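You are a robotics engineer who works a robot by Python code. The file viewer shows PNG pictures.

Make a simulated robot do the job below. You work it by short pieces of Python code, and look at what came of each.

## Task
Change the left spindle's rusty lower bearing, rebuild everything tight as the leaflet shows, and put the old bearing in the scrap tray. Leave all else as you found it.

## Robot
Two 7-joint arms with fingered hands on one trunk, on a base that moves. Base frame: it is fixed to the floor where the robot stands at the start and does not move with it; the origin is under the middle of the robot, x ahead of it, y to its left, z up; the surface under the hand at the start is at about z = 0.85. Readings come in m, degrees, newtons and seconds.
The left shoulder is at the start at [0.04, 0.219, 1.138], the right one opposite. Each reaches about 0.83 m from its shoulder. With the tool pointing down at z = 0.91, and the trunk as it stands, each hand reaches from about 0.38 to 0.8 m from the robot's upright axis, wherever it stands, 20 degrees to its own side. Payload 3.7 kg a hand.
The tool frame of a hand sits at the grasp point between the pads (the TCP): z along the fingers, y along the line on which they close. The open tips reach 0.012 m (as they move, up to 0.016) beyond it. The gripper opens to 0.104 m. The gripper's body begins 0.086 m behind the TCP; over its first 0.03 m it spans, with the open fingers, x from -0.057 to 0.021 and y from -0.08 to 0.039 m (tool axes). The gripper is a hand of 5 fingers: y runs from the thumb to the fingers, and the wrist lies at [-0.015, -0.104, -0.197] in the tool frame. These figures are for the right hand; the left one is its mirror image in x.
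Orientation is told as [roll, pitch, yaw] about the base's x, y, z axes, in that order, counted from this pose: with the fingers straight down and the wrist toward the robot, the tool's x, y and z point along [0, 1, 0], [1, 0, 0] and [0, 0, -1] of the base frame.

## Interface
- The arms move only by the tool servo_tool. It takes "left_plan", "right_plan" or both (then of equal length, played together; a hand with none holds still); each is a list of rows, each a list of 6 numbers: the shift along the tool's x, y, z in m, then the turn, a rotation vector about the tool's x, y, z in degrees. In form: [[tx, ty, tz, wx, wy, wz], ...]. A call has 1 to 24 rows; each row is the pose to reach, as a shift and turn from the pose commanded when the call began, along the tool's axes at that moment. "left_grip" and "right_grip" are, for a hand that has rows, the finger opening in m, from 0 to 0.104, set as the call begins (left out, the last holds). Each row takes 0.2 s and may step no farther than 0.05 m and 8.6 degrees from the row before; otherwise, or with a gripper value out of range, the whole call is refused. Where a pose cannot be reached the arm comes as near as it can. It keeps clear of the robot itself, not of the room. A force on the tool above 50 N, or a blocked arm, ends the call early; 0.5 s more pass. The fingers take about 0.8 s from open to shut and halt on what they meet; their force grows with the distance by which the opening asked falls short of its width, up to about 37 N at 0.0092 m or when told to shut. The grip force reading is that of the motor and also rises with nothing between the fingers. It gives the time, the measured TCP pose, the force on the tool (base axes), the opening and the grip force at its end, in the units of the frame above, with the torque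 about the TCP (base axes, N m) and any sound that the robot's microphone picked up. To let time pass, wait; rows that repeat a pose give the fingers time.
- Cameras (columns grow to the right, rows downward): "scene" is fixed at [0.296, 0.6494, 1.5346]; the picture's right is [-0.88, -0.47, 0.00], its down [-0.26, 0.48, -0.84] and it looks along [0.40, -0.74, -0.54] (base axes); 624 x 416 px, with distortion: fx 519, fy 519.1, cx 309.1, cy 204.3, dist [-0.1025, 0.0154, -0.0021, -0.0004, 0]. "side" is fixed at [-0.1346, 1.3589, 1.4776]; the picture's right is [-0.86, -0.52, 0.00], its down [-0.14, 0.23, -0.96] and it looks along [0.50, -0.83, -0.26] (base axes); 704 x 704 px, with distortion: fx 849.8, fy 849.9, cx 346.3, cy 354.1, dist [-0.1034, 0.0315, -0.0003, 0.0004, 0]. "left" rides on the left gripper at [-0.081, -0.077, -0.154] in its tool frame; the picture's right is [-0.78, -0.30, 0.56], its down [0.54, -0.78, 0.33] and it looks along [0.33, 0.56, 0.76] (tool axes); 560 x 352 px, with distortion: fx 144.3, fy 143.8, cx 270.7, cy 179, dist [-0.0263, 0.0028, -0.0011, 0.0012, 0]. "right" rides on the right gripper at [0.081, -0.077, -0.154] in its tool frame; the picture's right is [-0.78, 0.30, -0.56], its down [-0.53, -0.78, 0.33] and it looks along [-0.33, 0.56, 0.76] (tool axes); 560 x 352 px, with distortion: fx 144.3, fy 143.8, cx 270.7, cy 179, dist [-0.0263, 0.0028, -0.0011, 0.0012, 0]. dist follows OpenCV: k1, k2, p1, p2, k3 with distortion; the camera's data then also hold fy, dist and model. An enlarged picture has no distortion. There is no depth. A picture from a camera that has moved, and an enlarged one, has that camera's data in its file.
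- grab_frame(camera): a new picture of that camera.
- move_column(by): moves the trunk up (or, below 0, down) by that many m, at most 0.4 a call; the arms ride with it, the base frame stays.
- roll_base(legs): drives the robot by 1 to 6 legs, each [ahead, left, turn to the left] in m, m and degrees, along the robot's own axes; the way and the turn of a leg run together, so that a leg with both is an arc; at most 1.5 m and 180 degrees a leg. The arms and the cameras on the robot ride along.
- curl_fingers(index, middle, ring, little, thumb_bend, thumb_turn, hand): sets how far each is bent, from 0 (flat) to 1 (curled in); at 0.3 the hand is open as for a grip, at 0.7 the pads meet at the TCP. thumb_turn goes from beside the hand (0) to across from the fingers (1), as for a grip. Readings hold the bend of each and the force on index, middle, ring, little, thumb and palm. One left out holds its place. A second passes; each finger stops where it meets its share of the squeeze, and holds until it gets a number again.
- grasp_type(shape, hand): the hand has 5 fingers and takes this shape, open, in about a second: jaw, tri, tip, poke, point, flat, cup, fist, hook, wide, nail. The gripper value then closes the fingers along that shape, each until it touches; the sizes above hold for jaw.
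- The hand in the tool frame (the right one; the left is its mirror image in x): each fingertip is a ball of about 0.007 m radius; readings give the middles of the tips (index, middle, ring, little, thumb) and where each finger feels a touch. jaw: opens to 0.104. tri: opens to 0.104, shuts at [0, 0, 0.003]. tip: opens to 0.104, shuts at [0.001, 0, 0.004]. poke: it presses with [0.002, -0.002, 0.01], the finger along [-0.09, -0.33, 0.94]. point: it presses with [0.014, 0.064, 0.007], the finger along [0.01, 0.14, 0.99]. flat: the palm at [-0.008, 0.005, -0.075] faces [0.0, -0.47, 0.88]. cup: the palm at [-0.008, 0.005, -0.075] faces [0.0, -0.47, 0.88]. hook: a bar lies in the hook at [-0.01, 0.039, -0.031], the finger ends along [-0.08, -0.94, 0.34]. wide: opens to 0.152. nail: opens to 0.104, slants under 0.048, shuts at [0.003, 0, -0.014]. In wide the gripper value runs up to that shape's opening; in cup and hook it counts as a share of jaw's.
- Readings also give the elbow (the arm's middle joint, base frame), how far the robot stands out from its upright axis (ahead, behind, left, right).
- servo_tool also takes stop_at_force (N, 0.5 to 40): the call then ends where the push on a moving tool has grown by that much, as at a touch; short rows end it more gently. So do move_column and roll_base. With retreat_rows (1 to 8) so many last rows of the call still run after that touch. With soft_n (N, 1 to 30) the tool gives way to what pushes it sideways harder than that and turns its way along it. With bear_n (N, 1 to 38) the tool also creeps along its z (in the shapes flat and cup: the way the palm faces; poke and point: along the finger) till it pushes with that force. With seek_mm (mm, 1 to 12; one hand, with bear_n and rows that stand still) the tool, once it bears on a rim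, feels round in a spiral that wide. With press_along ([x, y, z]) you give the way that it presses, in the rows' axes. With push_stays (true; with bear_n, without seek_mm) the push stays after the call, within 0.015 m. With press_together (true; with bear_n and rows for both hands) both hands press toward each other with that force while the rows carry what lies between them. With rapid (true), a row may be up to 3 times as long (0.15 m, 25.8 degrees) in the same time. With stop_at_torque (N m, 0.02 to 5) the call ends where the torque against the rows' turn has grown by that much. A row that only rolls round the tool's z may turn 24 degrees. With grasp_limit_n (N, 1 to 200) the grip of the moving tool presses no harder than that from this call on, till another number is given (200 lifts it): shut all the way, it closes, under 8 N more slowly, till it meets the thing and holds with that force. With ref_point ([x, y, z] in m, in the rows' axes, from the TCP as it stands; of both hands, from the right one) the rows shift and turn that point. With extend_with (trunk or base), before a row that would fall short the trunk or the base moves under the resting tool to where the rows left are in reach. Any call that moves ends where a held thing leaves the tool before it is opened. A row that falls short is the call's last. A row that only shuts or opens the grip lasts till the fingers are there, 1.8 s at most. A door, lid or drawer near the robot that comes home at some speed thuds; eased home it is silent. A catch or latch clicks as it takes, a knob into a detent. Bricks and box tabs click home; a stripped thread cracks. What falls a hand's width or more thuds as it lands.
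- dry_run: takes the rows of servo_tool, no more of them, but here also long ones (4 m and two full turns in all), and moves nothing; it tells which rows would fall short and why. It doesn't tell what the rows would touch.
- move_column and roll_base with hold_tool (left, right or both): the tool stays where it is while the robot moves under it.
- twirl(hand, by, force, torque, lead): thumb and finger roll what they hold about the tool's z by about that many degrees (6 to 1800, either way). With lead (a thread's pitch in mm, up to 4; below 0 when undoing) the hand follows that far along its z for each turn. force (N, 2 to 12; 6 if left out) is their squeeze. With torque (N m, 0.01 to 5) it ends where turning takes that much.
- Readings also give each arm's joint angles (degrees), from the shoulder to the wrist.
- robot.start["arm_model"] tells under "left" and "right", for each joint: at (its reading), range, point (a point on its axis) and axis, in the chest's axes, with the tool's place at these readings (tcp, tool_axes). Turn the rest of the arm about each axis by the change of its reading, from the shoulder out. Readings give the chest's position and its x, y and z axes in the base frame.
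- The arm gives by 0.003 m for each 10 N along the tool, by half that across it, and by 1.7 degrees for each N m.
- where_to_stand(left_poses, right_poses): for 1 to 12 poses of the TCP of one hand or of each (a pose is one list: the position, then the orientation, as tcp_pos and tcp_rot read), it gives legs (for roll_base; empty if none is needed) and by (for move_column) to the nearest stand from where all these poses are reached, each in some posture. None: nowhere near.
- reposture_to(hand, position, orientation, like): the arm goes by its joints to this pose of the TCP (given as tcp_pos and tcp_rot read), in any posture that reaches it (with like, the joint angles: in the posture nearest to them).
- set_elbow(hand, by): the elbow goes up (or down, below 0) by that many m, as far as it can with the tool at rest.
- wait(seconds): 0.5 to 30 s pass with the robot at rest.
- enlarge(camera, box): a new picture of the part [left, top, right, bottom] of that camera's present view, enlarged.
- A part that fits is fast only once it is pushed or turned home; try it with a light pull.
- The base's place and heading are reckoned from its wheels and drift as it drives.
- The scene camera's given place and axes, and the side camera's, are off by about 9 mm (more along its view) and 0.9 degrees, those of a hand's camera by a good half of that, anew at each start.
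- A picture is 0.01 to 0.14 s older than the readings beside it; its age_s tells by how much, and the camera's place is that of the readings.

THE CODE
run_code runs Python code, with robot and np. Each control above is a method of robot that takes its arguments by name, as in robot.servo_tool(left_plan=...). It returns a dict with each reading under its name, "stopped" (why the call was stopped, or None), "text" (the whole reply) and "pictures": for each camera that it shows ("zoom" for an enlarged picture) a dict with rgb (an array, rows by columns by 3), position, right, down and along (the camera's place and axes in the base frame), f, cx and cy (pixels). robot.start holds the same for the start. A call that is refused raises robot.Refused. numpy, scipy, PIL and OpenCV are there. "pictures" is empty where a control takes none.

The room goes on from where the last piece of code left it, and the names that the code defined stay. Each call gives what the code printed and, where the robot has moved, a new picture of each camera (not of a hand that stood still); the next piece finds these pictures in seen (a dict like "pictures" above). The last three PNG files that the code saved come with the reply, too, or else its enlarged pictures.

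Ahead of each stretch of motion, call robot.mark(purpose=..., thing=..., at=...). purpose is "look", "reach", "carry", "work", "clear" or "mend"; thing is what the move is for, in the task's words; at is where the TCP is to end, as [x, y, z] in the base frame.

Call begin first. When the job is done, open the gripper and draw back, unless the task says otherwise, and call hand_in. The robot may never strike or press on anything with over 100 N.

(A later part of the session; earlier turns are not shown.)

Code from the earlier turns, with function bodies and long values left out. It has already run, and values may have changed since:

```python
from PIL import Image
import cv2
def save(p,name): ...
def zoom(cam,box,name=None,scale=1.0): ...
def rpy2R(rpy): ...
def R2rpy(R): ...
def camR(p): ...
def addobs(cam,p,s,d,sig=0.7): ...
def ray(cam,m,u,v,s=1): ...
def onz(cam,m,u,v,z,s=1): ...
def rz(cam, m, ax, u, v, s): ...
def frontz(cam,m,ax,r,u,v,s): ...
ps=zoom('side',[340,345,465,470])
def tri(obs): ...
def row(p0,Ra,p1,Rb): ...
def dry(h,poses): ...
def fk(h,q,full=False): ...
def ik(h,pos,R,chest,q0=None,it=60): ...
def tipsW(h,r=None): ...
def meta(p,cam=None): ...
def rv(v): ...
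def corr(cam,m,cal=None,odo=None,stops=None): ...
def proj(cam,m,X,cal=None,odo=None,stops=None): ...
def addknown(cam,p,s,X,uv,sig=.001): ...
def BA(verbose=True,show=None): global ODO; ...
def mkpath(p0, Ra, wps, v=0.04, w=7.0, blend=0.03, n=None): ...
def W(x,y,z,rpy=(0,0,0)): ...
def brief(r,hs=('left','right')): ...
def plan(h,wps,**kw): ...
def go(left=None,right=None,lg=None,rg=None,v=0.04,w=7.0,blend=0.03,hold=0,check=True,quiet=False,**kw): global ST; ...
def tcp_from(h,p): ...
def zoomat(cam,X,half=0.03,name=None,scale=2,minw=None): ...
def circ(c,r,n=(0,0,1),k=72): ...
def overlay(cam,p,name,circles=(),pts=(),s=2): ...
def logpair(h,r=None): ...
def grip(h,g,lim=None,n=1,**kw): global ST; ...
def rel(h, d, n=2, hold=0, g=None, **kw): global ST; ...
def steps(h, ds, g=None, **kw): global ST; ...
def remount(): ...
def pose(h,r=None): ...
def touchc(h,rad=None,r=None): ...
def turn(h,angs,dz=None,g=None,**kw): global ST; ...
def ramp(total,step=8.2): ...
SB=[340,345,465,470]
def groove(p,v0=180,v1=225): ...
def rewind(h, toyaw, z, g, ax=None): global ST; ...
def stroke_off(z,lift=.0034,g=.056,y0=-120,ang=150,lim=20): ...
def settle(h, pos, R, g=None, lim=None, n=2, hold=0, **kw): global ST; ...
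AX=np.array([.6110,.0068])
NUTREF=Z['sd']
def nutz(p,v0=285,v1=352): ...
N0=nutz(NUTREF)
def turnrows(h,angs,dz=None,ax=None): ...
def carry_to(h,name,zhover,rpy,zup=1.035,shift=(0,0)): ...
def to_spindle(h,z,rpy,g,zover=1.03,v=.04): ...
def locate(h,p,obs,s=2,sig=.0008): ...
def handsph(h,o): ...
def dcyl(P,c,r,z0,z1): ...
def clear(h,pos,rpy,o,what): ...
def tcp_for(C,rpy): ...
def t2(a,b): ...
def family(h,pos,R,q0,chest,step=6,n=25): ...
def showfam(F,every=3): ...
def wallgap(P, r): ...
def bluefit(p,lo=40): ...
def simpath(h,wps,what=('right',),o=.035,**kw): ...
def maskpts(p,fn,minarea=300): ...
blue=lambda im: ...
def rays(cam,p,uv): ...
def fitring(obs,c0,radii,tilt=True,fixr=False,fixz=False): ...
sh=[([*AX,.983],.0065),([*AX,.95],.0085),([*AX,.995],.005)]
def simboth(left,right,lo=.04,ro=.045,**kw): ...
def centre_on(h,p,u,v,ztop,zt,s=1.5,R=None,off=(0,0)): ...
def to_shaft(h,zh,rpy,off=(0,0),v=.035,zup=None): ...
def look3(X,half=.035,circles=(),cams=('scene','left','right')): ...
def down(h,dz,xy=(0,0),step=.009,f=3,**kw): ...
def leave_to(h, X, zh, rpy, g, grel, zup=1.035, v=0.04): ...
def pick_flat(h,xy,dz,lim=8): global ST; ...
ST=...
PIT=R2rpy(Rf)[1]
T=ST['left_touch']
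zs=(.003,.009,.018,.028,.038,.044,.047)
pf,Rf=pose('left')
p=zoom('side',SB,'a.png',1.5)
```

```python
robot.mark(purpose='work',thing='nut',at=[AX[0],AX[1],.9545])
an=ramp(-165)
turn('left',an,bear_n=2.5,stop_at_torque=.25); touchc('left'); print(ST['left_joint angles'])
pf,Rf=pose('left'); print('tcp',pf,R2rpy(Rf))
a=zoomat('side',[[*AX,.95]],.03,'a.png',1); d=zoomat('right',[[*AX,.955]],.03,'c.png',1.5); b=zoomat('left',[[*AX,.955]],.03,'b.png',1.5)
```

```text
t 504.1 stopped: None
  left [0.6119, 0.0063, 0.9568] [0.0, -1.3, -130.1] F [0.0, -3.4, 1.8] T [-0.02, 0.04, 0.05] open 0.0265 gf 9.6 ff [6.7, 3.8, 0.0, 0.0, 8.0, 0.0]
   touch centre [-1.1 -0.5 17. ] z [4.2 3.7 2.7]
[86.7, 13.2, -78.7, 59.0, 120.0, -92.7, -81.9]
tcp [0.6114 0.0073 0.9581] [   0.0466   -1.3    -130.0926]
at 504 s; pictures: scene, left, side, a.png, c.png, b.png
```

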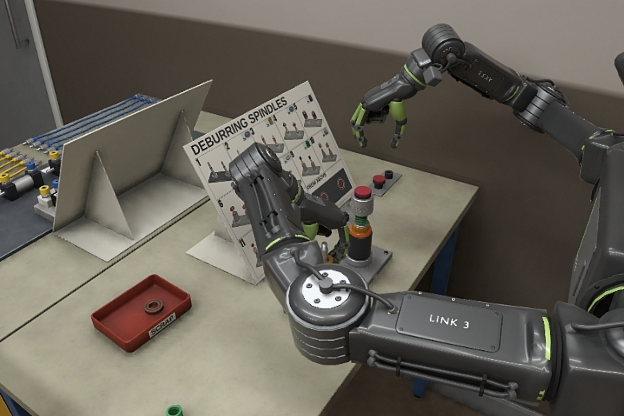

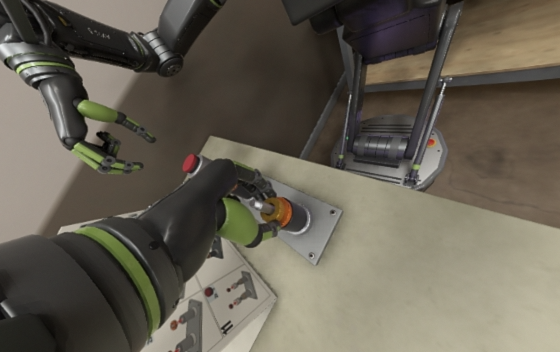

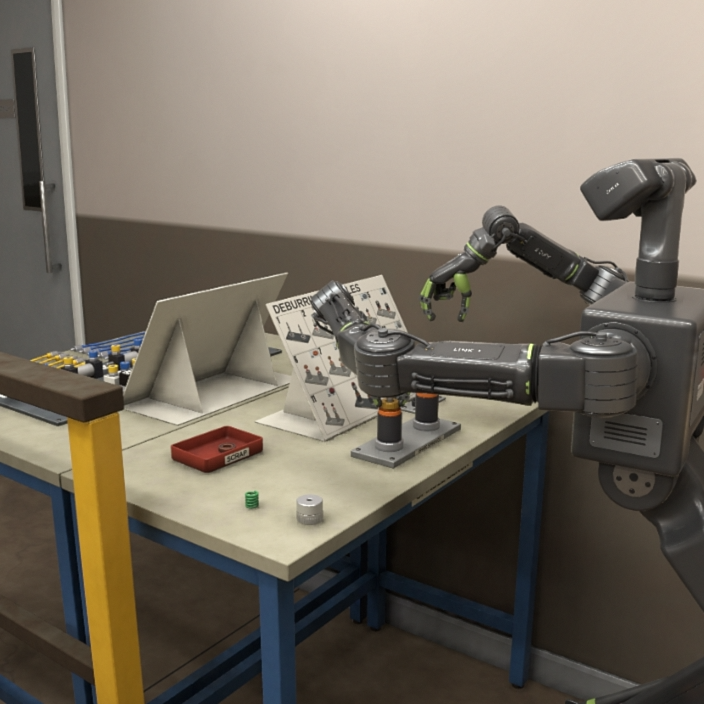

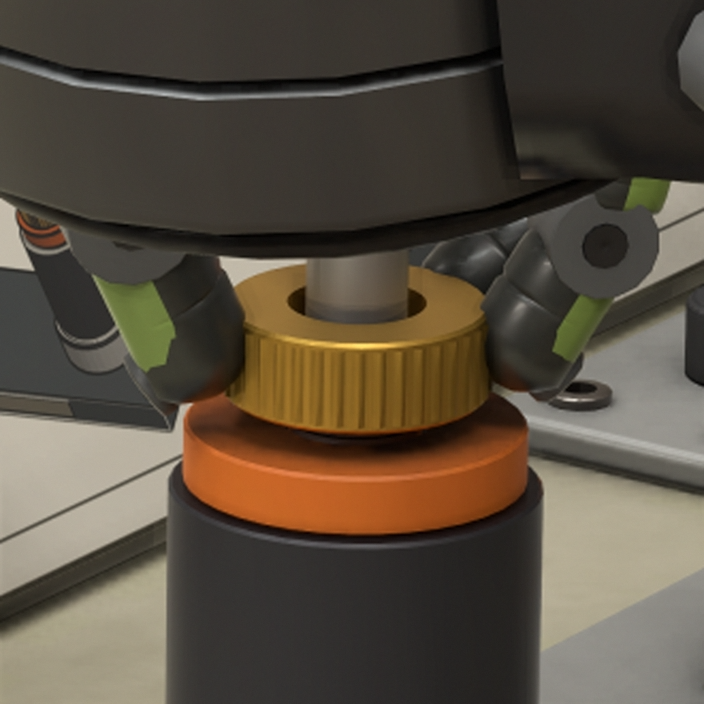

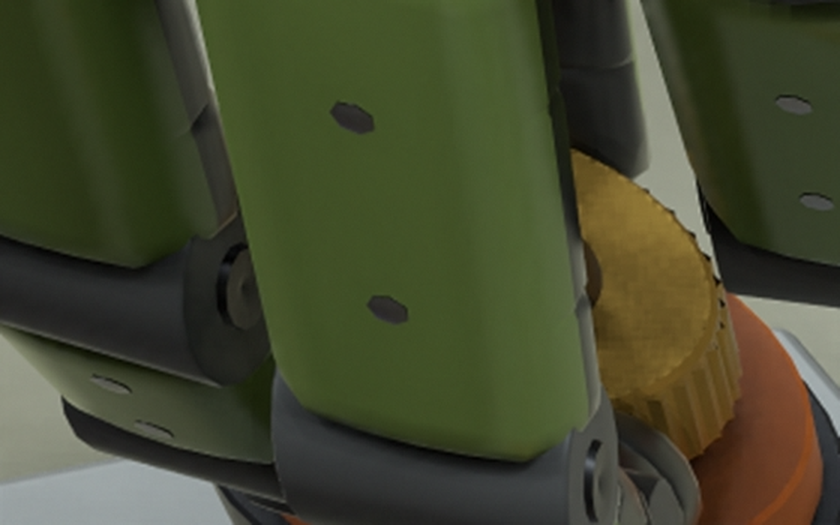

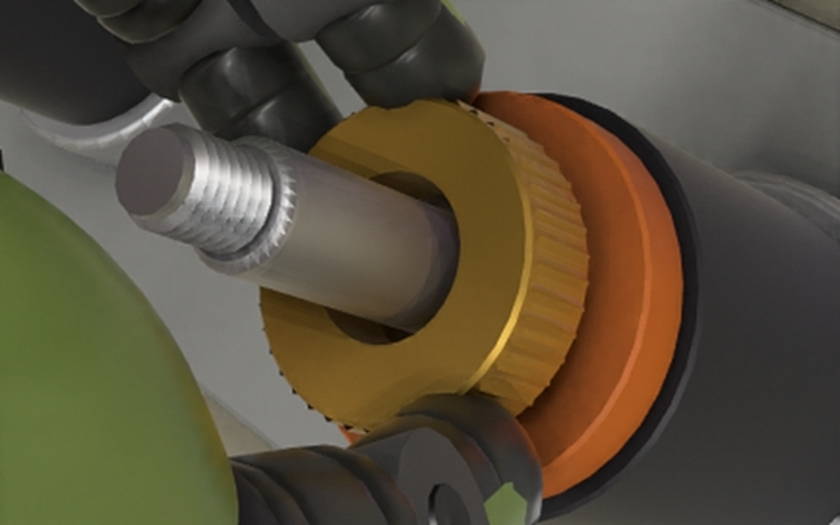

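```python
def nutrise(name=None):
    p=zoom('side',SB,name,1.5); return round((nutz(p)-N0)*1000,2)
print('rise',nutrise())
def stroke_on(z,g,lim,ang=-170,y0=38,pitch=1.0,tq=.25,meas=None):
    rewind('left',y0,z,g)
    if meas: print('   RISE',meas())
    grip('left',0.0,lim,n=1); touchc('left')
    an=ramp(ang)
    r=turn('left',an,[x/360*pitch*1e-3 for x in an],stop_at_torque=tq)
    return r
TOT=165
for k in range(2):
    r=stroke_on(.9575-.0005*k,.048,12,meas=nutrise); TOT+=38-r['left_tcp_rot'][2]; print('total',TOT,'rise',nutrise('a.png'))
    if r['stopped']: break
```

```text
rise 3.57
t 508.1 stopped: None
  left [0.6125, 0.0079, 0.9563] [0.3, -0.3, 38.3] F [-0.2, -0.4, -0.8] T [0.02, 0.01, 0.0] open 0.0481 gf 0.0 ff [0.0, 0.0, 0.1, 0.1, 0.0, 0.0]
   RISE 3.47
t 509.4 stopped: None
  left [0.6112, 0.007, 0.9559] [0.5, -0.3, 38.2] F [0.21, 0.06, 0.29] T [0.03, -0.03, 0.01] open 0.0247 gf 12.1 ff [4.3, 3.5, 0.0, 0.0, 8.1, 0.0]
   tips [-0.0089, 0.0184, 0.0054] [0.0087, 0.0188, 0.0037] [0.0003, -0.0235, 0.0032]
   touch centre [ 1.9 -0.7 16.6] z [4.9 4.3 2.7]
t 514.2 stopped: None
  left [0.6106, 0.0048, 0.9559] [0.7, -0.5, -131.7] F [-1.8, 1.5, 1.8] T [0.03, 0.04, 0.05] open 0.0227 gf 11.6 ff [7.7, 6.1, 0.0, 0.0, 12.2, 0.0]
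total 334.7 rise 3.08
t 517.8 stopped: None
  left [0.6112, 0.0056, 0.9561] [-0.2, -0.6, 37.6] F [0.2, -0.2, 0.3] T [0.02, 0.03, 0.02] open 0.0491 gf 0.0 ff [0.0, 0.0, 0.1, 0.0, 0.0, 0.1]
   RISE 3.02
t 519.3 stopped: None
  left [0.6108, 0.0052, 0.9558] [0.1, -0.4, 37.5] F [0.02, -0.02, 0.3] T [0.01, 0.01, -0.03] open 0.0265 gf 10.5 ff [3.4, 4.9, 0.1, 0.0, 8.4, 0.0]
   tips [-0.0096, 0.0195, 0.0038] [0.0084, 0.0202, 0.0038] [0.0005, -0.0221, 0.0032]
   touch centre [-0.  -0.3 16.9] z [3.7 4.2 4.1]
t 524.0 stopped: None
  left [0.6109, 0.0071, 0.9562] [0.1, -1.0, -132.2] F [-4.5, 3.0, 0.2] T [0.01, 0.02, 0.03] open 0.0267 gf 11.9 ff [5.4, 6.1, 0.0, 0.0, 11.3, 0.1]
total 504.9 rise 2.62
at 524 s; pictures: scene, side, a.png
```

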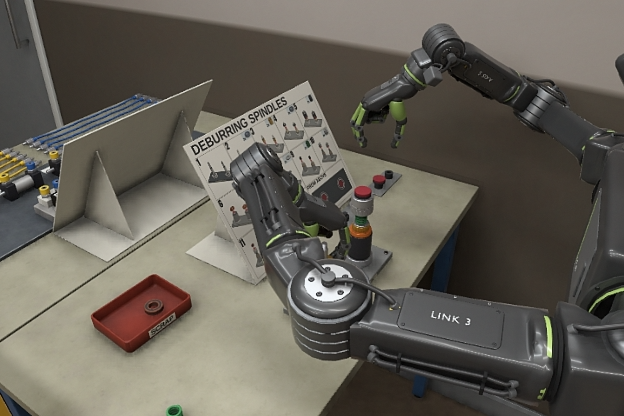

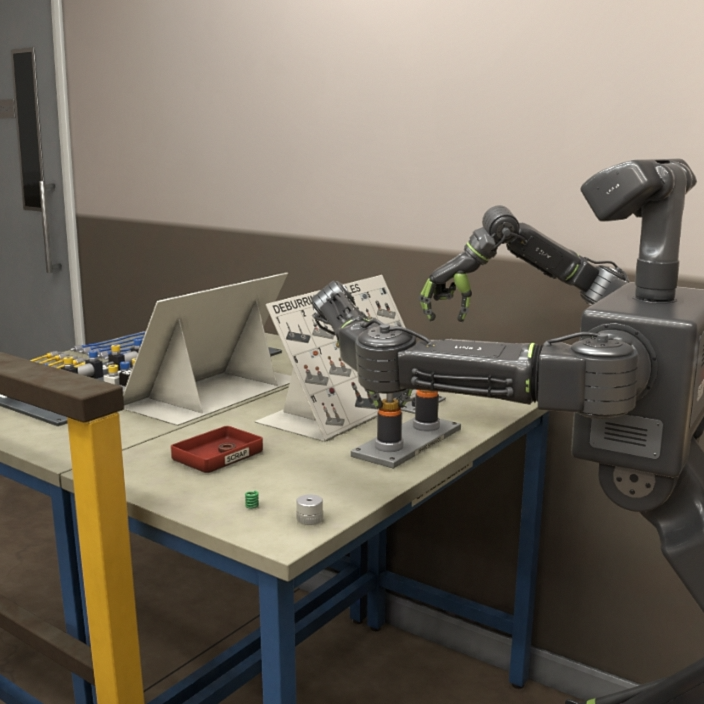

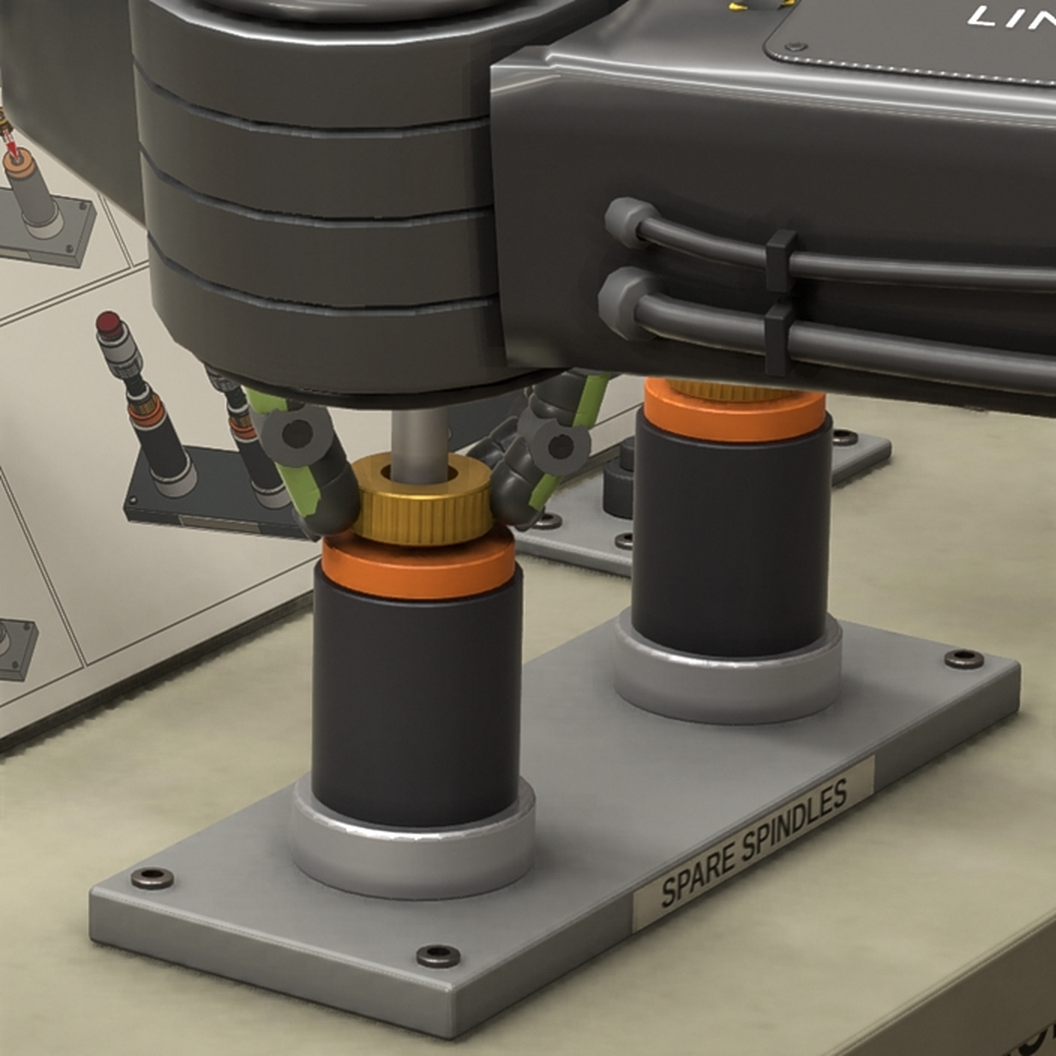

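```python
for k in range(5):
    z=max(.9548,.9543+(4-TOT/360)*1e-3)
    r=stroke_on(z,.048,12); TOT+=38-r['left_tcp_rot'][2]; print('total',TOT,'rise',nutrise('a.png'))
    if r['stopped']: break
```

```text
t 528.0 stopped: None
  left [0.6112, 0.0057, 0.9575] [-0.1, -0.1, 37.9] F [0.1, -0.1, 0.2] T [0.02, -0.04, -0.01] open 0.0479 gf 0.0 ff [0.0, 0.1, 0.0, 0.0, 0.0, 0.0]
t 529.3 stopped: None
  left [0.6111, 0.0066, 0.9574] [0.0, 0.0, 37.7] F [0.13, 0.26, 0.1] T [-0.01, -0.01, 0.0] open 0.0273 gf 7.3 ff [1.8, 2.8, 0.0, 0.0, 3.6, 0.1]
   tips [-0.0085, 0.0196, 0.0045] [0.0093, 0.0208, 0.004] [-0.0003, -0.0228, 0.0034]
   touch centre [ 1.7 -0.1 17. ] z [4.3 4.5 3.1]
t 534.0 stopped: None
  left [0.6101, 0.0065, 0.9561] [0.2, 0.3, -131.9] F [-2.7, 4.6, 0.0] T [0.02, 0.02, 0.05] open 0.0267 gf 11.6 ff [4.9, 6.0, 0.1, 0.1, 11.4, 0.0]
total 674.8 rise 2.19
t 538.1 stopped: None
  left [0.6103, 0.0062, 0.9567] [0.2, -0.1, 37.6] F [-0.8, 0.2, 0.6] T [0.01, -0.01, 0.05] open 0.0485 gf 0.0 ff [0.0, 0.0, 0.0, 0.1, 0.1, 0.0]
t 539.8 stopped: None
  left [0.6105, 0.0057, 0.9565] [0.3, -0.1, 37.5] F [0.45, 0.3, -0.19] T [0.03, -0.05, -0.02] open 0.0278 gf 8.3 ff [3.8, 4.0, 0.0, 0.0, 6.9, 0.0]
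   tips [-0.009, 0.0192, 0.0047] [0.0094, 0.0209, 0.0036] [-0.0003, -0.022, 0.0029]
   touch centre [ 1.6  1.1 17. ] z [3.5 3.7 2.8]
t 544.6 stopped: None
  left [0.6116, 0.0075, 0.9562] [0.3, -0.4, -132.2] F [-5.5, 2.7, 0.8] T [-0.02, 0.04, 0.04] open 0.027 gf 12.0 ff [5.9, 6.3, 0.0, 0.0, 10.9, 0.0]
total 845.0 rise 1.71
t 548.6 stopped: None
  left [0.6122, 0.0059, 0.9546] [-0.3, -0.2, 38.0] F [-1.2, 0.4, 1.0] T [-0.04, 0.02, -0.04] open 0.0483 gf 0.0 ff [0.0, 0.1, 0.1, 0.0, 0.0, 0.0]
t 550.3 stopped: None
  left [0.6123, 0.0056, 0.9546] [-0.2, -0.4, 37.8] F [0.47, 0.09, 0.07] T [0.0, -0.01, -0.02] open 0.0268 gf 8.9 ff [3.7, 4.2, 0.0, 0.1, 6.9, 0.0]
   tips [-0.0089, 0.0183, 0.0039] [0.0076, 0.0199, 0.0045] [0.0002, -0.023, 0.0024]
   touch centre [ 1.4 -0.9 16.9] z [2.9 3.9 2.8]
t 555.2 stopped: None
  left [0.6098, 0.0081, 0.9548] [-0.2, -0.4, -132.2] F [-4.7, 2.0, 0.3] T [0.0, 0.05, 0.06] open 0.025 gf 12.0 ff [7.0, 6.2, 0.0, 0.1, 9.2, 0.0]
total 1015.2 rise 1.23
t 559.2 stopped: None
  left [0.6133, 0.0054, 0.9552] [0.0, 0.0, 38.2] F [0.2, 0.3, 0.7] T [0.02, 0.0, 0.02] open 0.0472 gf 0.1 ff [0.1, 0.0, 0.1, 0.1, 0.1, 0.0]
t 560.5 stopped: None
  left [0.6135, 0.0056, 0.9549] [0.1, -0.2, 38.1] F [0.46, 0.4, 0.1] T [0.02, -0.05, -0.01] open 0.0261 gf 8.4 ff [4.3, 5.3, 0.1, 0.0, 8.5, 0.0]
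   tips [-0.0092, 0.0167, 0.0039] [0.0089, 0.0194, 0.0042] [0.0001, -0.0232, 0.0034]
   touch centre [ 2.3 -1.6 16.6] z [2.9 3.7 2.5]
t 565.4 stopped: None
  left [0.608, 0.0078, 0.9549] [0.5, -0.7, -132.2] F [-4.5, 2.6, 0.3] T [0.0, 0.02, 0.01] open 0.0258 gf 12.0 ff [6.2, 6.3, 0.0, 0.1, 12.1, 0.1]
total 1185.4 rise 0.81
t 569.4 stopped: None
  left [0.6118, 0.0051, 0.956] [0.4, -0.2, 38.3] F [0.3, 1.2, -0.6] T [0.01, 0.01, 0.0] open 0.0481 gf 0.0 ff [0.0, 0.1, 0.0, 0.0, 0.1, 0.0]
t 570.7 stopped: None
  left [0.6115, 0.0049, 0.9555] [0.6, -0.1, 38.3] F [-0.11, 0.16, -0.02] T [-0.01, -0.01, 0.03] open 0.0286 gf 8.7 ff [1.8, 3.3, 0.0, 0.1, 5.0, 0.1]
   tips [-0.0092, 0.0202, 0.0044] [0.0084, 0.0204, 0.0045] [-0.0011, -0.0229, 0.0036]
   touch centre [ 0.1 -0.5 16.8] z [3.4 3.6 3.5]
t 575.5 stopped: None
  left [0.6109, 0.0063, 0.9546] [1.0, -0.3, -131.9] F [-5.7, 3.3, 0.5] T [-0.01, -0.01, 0.06] open 0.0262 gf 12.0 ff [6.6, 6.8, 0.0, 0.0, 10.2, 0.0]
total 1355.3000000000002 rise 0.35
at 576 s; pictures: scene, side, a.png
```

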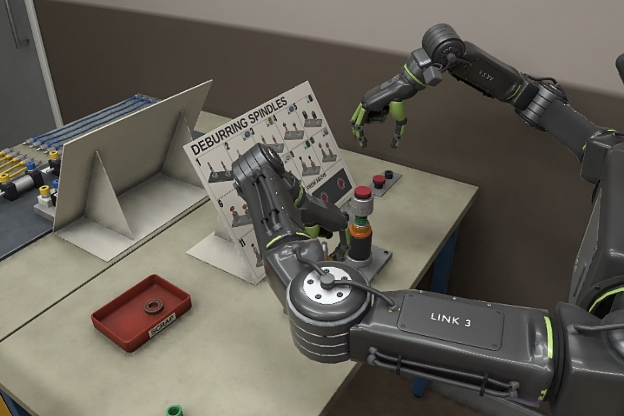

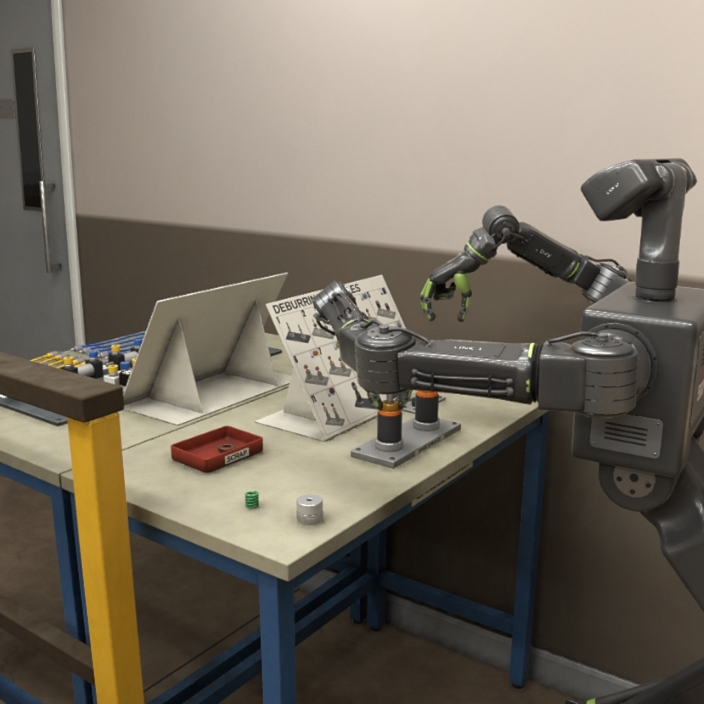

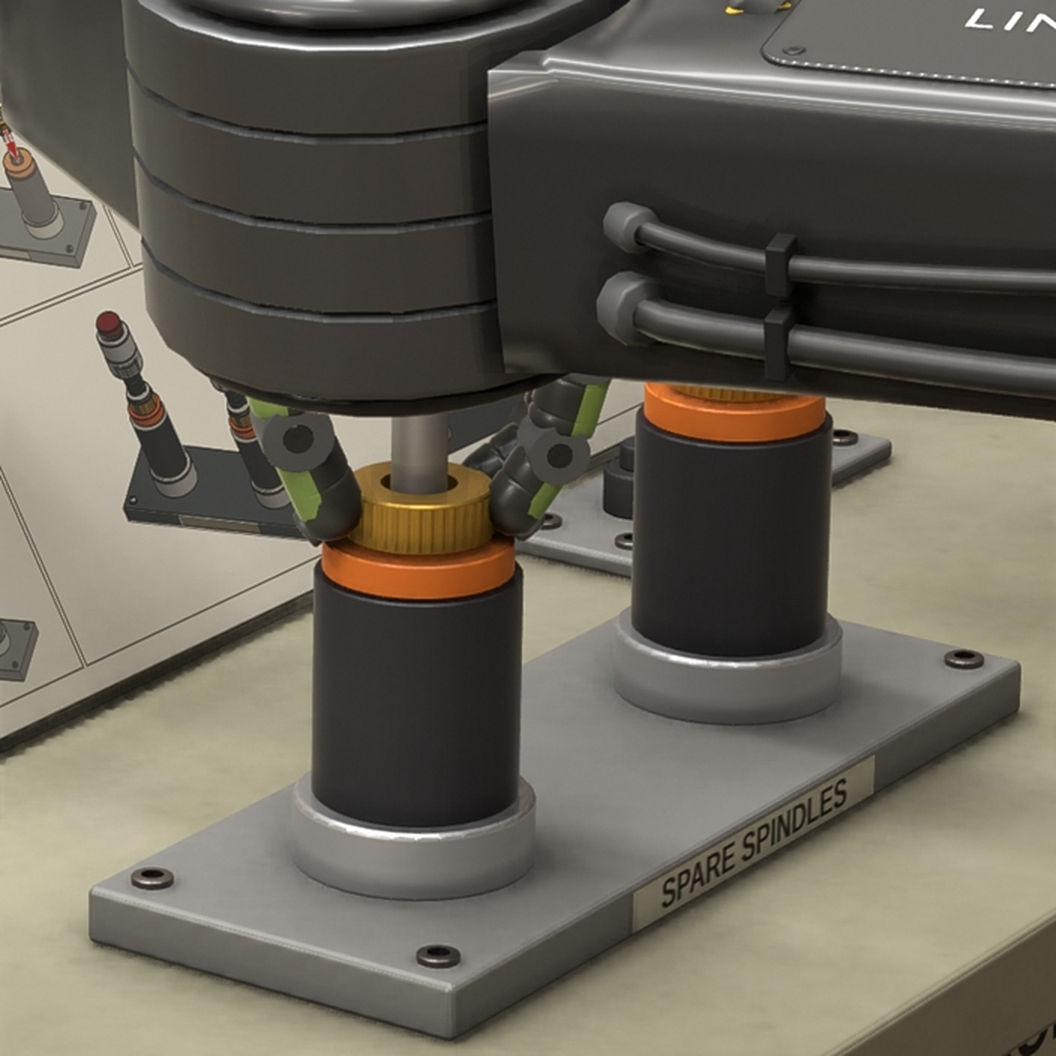

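```python
rewind('left',38,.9543,.048); print('rise',nutrise())
grip('left',0.0,28,n=2); touchc('left')
an=list(-np.cumsum([4,8,8,8,8,8,8,7,6,5]+[4]*14))
r=turn('left',an,[x/360*1e-3 for x in an],stop_at_torque=.45); print('turned',38-r['left_tcp_rot'][2],'rise',nutrise('a.png')); touchc('left')
```

```text
t 579.6 stopped: None
  left [0.6131, 0.0062, 0.9543] [0.1, -0.6, 38.2] F [0.5, -0.7, 1.2] T [-0.01, 0.01, -0.01] open 0.0473 gf 0.0 ff [0.0, 0.0, 0.1, 0.1, 0.0, 0.1]
rise 0.06
t 581.7 stopped: None
  left [0.612, 0.0053, 0.9529] [0.2, -0.4, 38.1] F [0.77, -0.39, 0.92] T [-0.01, -0.03, 0.02] open 0.0208 gf 28.7 ff [15.4, 12.3, 0.0, 0.1, 27.4, 0.1]
   tips [-0.0092, 0.0158, 0.0036] [0.0097, 0.018, 0.0033] [-0.0002, -0.0215, 0.003]
   touch centre [ 2.  -0.7 16.9] z [5.2 4.1 3. ]
t 589.0 stopped: None
  left [0.6064, 0.0056, 0.9532] [-0.2, -0.6, -87.3] F [-7.6, 1.2, 3.3] T [-0.05, -0.05, 0.35] open 0.0208 gf 28.0 ff [15.1, 22.8, 0.0, 0.0, 32.1, 0.0]
turned 125.3 rise 0.18
   touch centre [ 5.2 -1.  16.3] z [3.4 5.5 2.6]
at 589 s; pictures: scene, left, side, a.png
```

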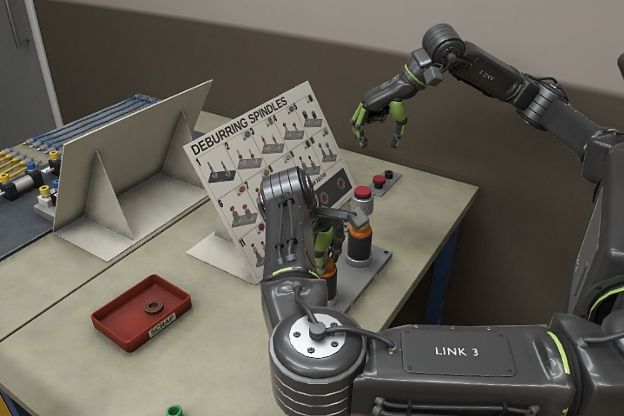

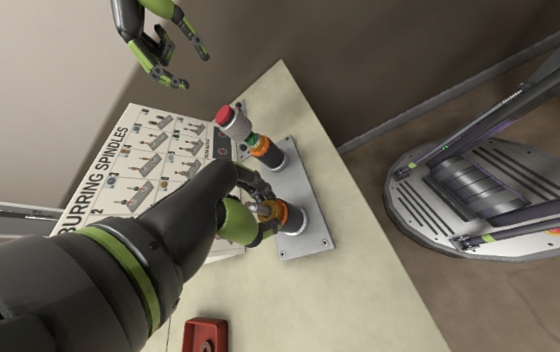

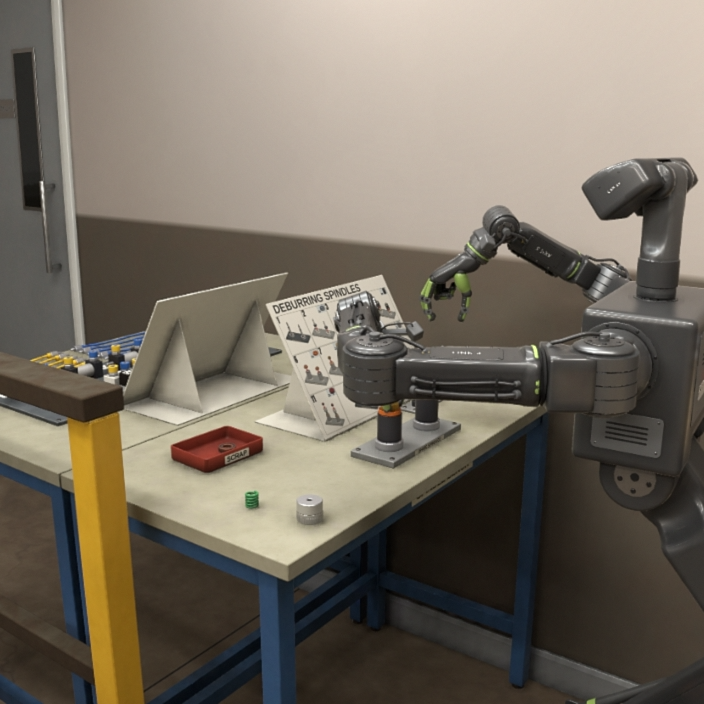

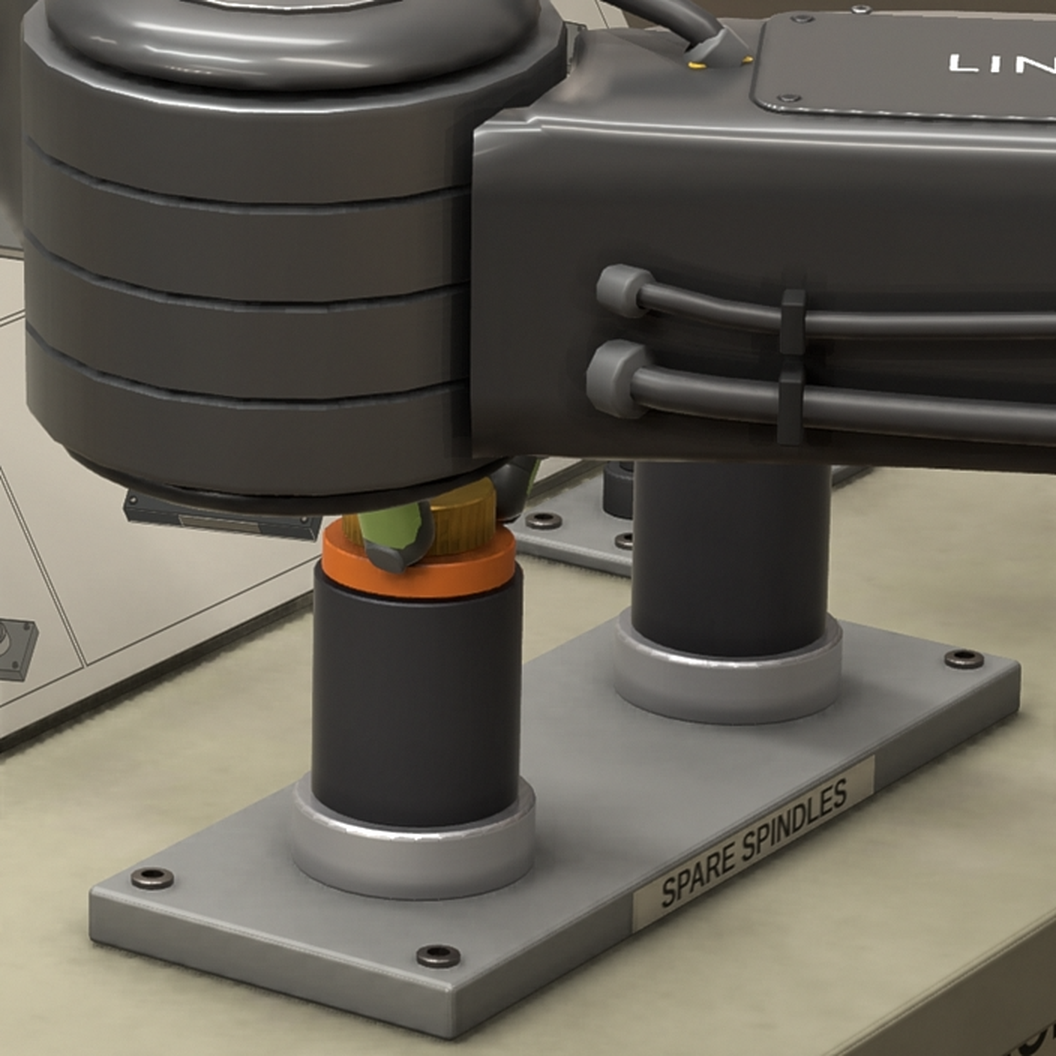

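```python
k0=zoomat('left',[[*AX,.95]],.028,'a.png',1.5); s0=zoom('side',[378,398,410,418],None)
an=list(-np.cumsum([1.5]*8))
r=turn('left',an,None,stop_at_torque=.18); touchc('left'); print(ST['left_fingertips'],ST['left_touch'])
k1=zoomat('left',[[*AX,.95]],.028,'b.png',1.5); s1=zoom('side',[378,398,410,418],None)
Image.fromarray(np.vstack([np.asarray(s0['rgb']),np.asarray(s1['rgb'])]).astype(np.uint8)).save('c.png')
```

```text
t 591.7 stopped: stopped in row 7 (left hand): the torque grew by the amount asked; the commanded pose is now the measured one
  left [0.6053, 0.0055, 0.9536] [-0.6, -0.4, -95.6] F [-4.1, 0.9, 2.1] T [-0.04, -0.01, 0.48] open 0.0213 gf 28.2 ff [11.8, 22.1, 0.0, 0.1, 31.3, 0.1]
   touch centre [ 5.2 -1.1 16.7] z [2.8 4.5 2.6]
[[-0.0066, 0.0157, 0.0032], [0.0083, 0.0192, 0.0039], [0.025, -0.0039, -0.0657], [0.0369, -0.0047, -0.0713], [-0.0019, -0.0215, 0.0029]] [[-0.0049, 0.0122, 0.0028], [0.0084, 0.0153, 0.0045], None, None, [-0.0004, -0.0168, 0.0026]]
at 592 s; pictures: scene, left, side, a.png, b.png, c.png
```

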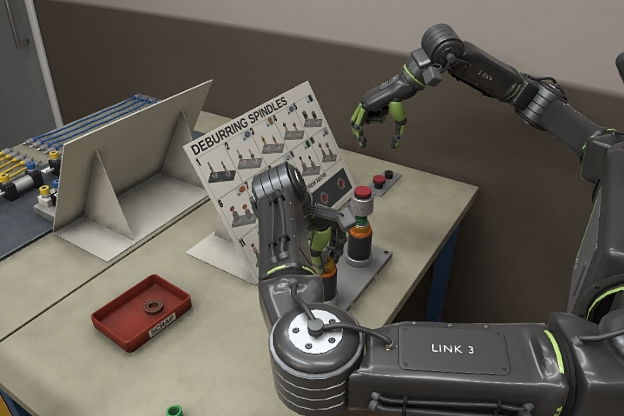

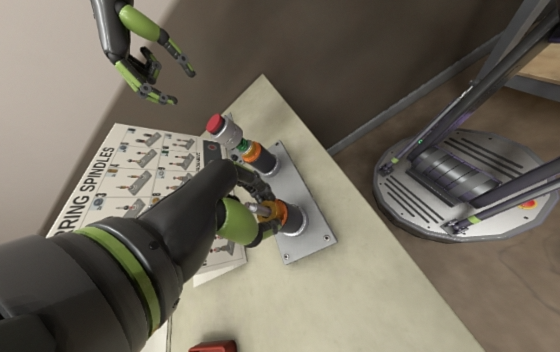

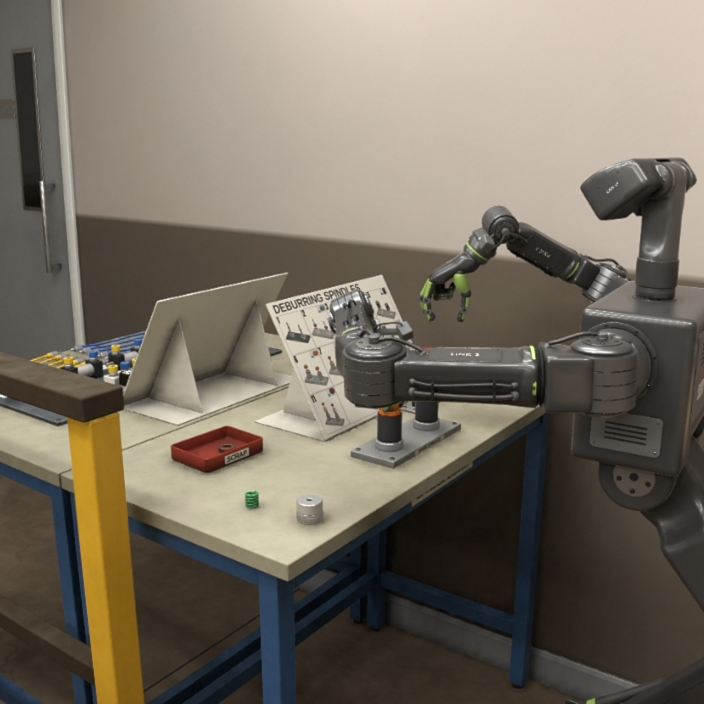

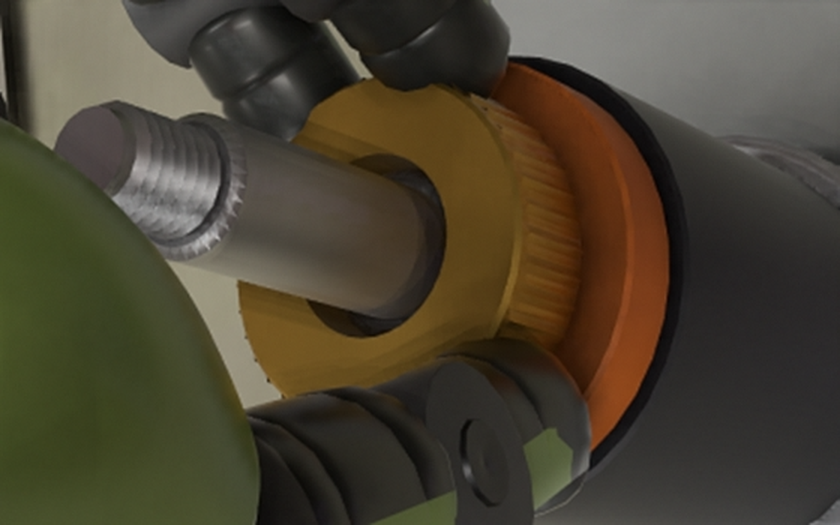

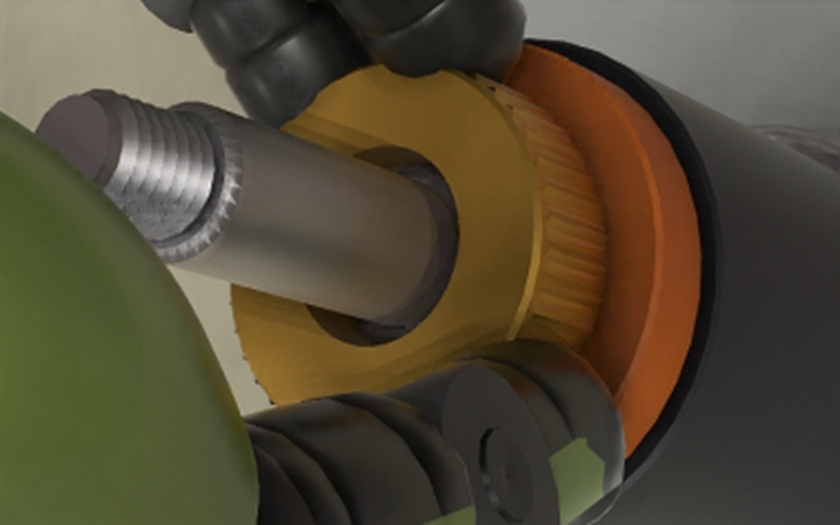

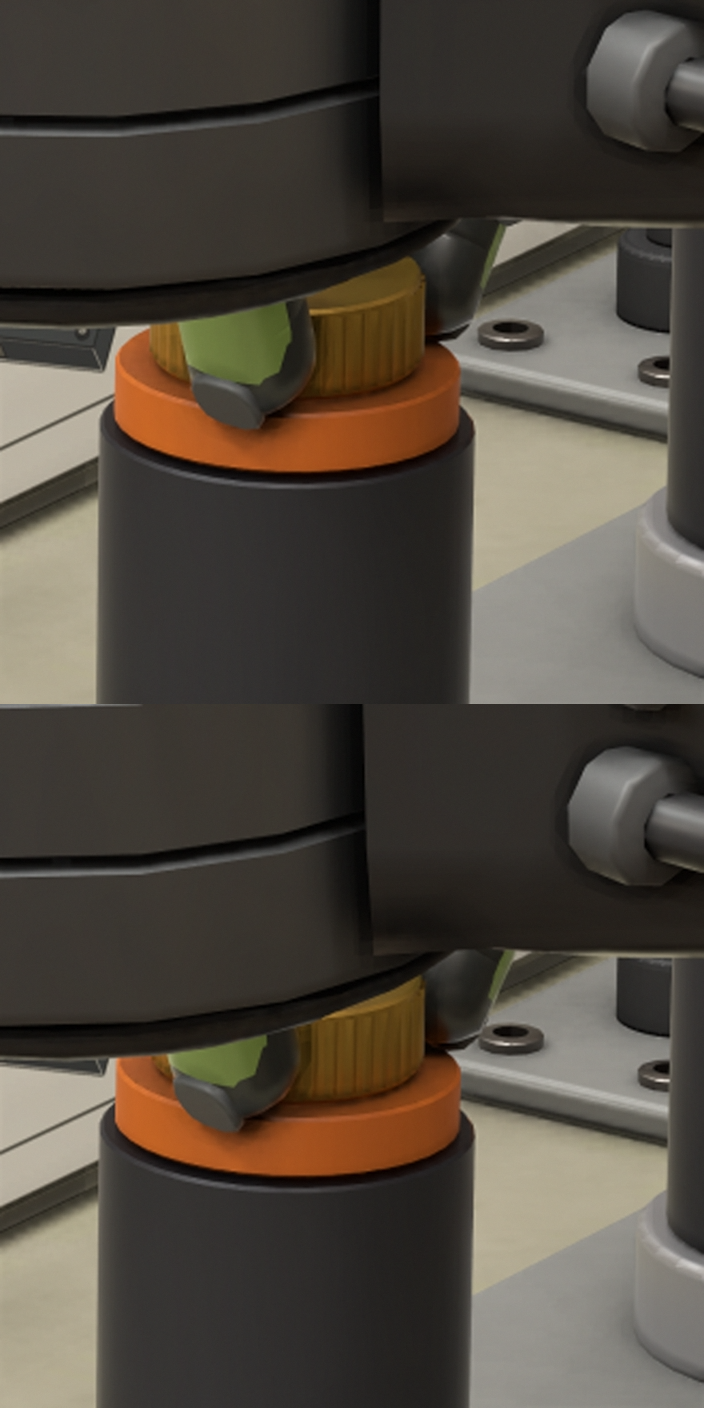

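```python
def knurl(p,ax,r,z0,z1,cam='side',az=None):
    # unwrap the cylinder wall seen by the camera
    m=meta(p); pos,_=corr(cam,m); a0=np.degrees(np.arctan2(pos[1]-ax[1],pos[0]-ax[0])); A=np.radians(a0+np.arange(-70,70,.25)); Zs=np.arange(z1,z0,-.0001)
    AA,ZZ=np.meshgrid(A,Zs); P=np.c_[ax[0]+r*np.cos(AA.ravel()),ax[1]+r*np.sin(AA.ravel()),ZZ.ravel()]; uv=proj(cam,m,P).astype(np.float32)
    return cv2.remap(np.asarray(p['rgb']).astype(np.uint8),uv[:,0].reshape(AA.shape),uv[:,1].reshape(AA.shape),cv2.INTER_CUBIC)
refs=[NUTREF if isinstance(NUTREF,dict) else None,ps,s0,s1]
U=[knurl(p,AX,.0174,.939,.958) for p in refs if p is not None]
im=np.vstack(U); Image.fromarray(im).resize((im.shape[1]*2,int(im.shape[0]*1.4)),Image.LANCZOS).save('a.png')
for u in U:
    g=u[70:130,330:480].astype(float).mean((0,2)); g-=np.convolve(g,np.ones(37)/37,'same'); g=g[18:-18]
    best=max([(abs(np.sum(g*np.exp(2j*np.pi*np.arange(len(g))*.25/P_))),P_) for P_ in np.arange(6,14,.1)])
    print('period',best[1],'phase(9deg)',np.angle(np.sum(g*np.exp(2j*np.pi*np.arange(len(g))*.25/9)))/2/np.pi*9)
```

```text
period 8.59999999999999 phase(9deg) 0.51797613226269
period 8.499999999999991 phase(9deg) 0.6079759769512548
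period 8.199999999999992 phase(9deg) 2.046419476403233
period 8.299999999999992 phase(9deg) -1.3766775522579495
at 592 s; pictures: a.png
```

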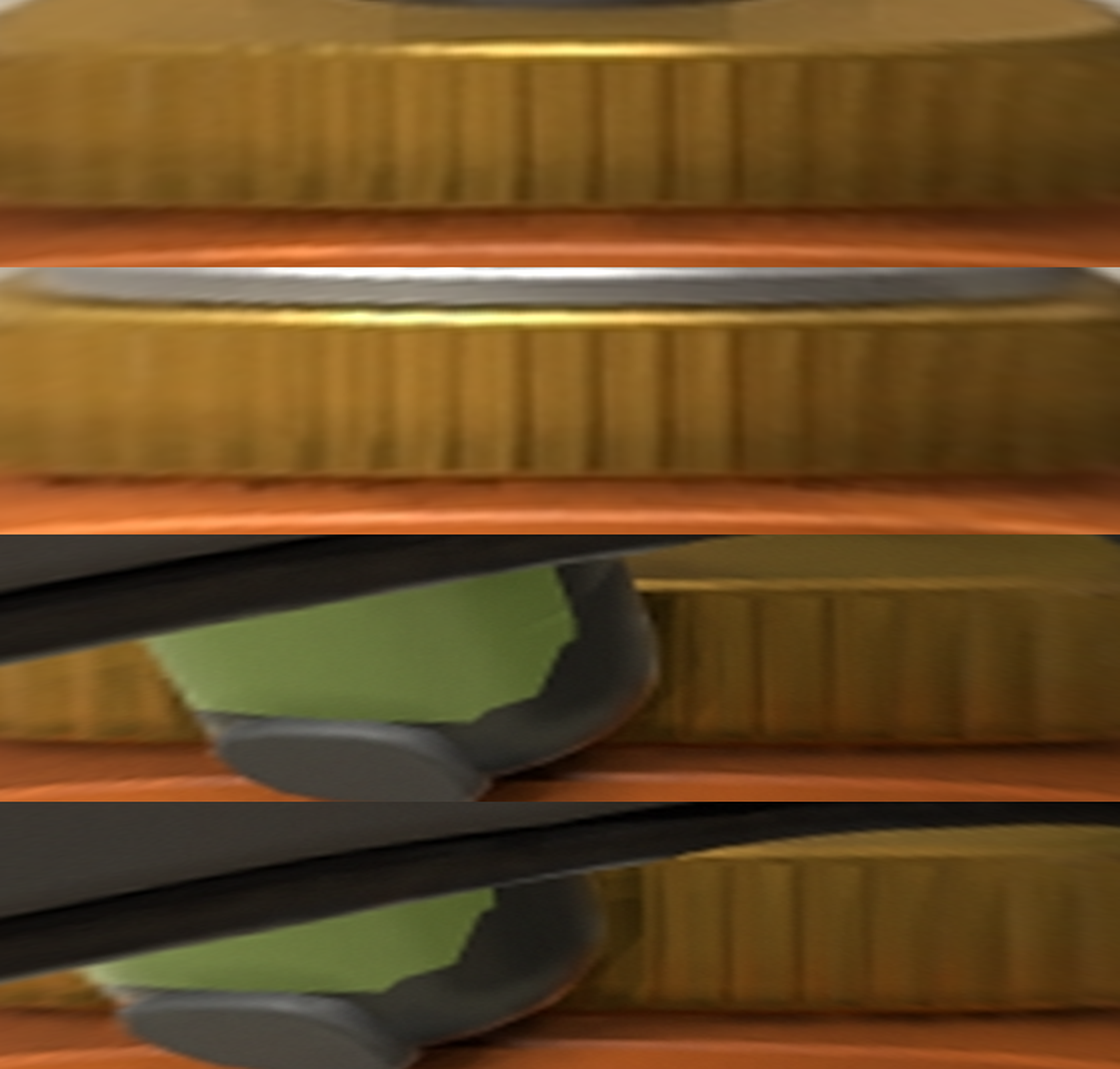

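```python
r=turn('left',list(-np.cumsum([1.2]*6)),None,stop_at_torque=.13); touchc('left')
s2=zoom('side',[378,398,410,418],None)
U=[knurl(p,AX,.0174,.939,.958) for p in(NUTREF,s0,s1,s2)]
im=np.vstack(U); Image.fromarray(im).resize((im.shape[1]*2,int(im.shape[0]*1.4)),Image.LANCZOS).save('a.png'); print(r['text'][-400:])
```

```text
t 593.4 stopped: None
  left [0.6015, 0.0081, 0.9533] [-0.7, -0.5, -102.7] F [-11.7, 4.9, 2.3] T [-0.15, 0.01, 0.35] open 0.0202 gf 28.0 ff [6.6, 21.2, 0.0, 0.0, 30.2, 0.0]
   touch centre [ 8.8 -0.7 16.5] z [2.4 5.8 2.4]
106.1, -101.9, 85.3, -153.6]
right_elbow: [0.3387, -0.4815, 1.1288]
left joints allow a turn about the tool's z of: [80.0, -230.0]
trunk travel left (down, up): [-0.372, 0.1]
robot x, y, heading: [0.1192, 0.0022, 0.4]
stands out: [0.581, 0.362, 0.401, 0.558]
chest position: [0.1186, 0.0001, 1.1342]
chest axes: [[1.0, 0.0021, -0.0001], [-0.0021, 1.0, 0.0003], [0.0001, -0.0003, 1.0]]
stops so far: 1
at 593 s; pictures: scene, left, side, a.png
```

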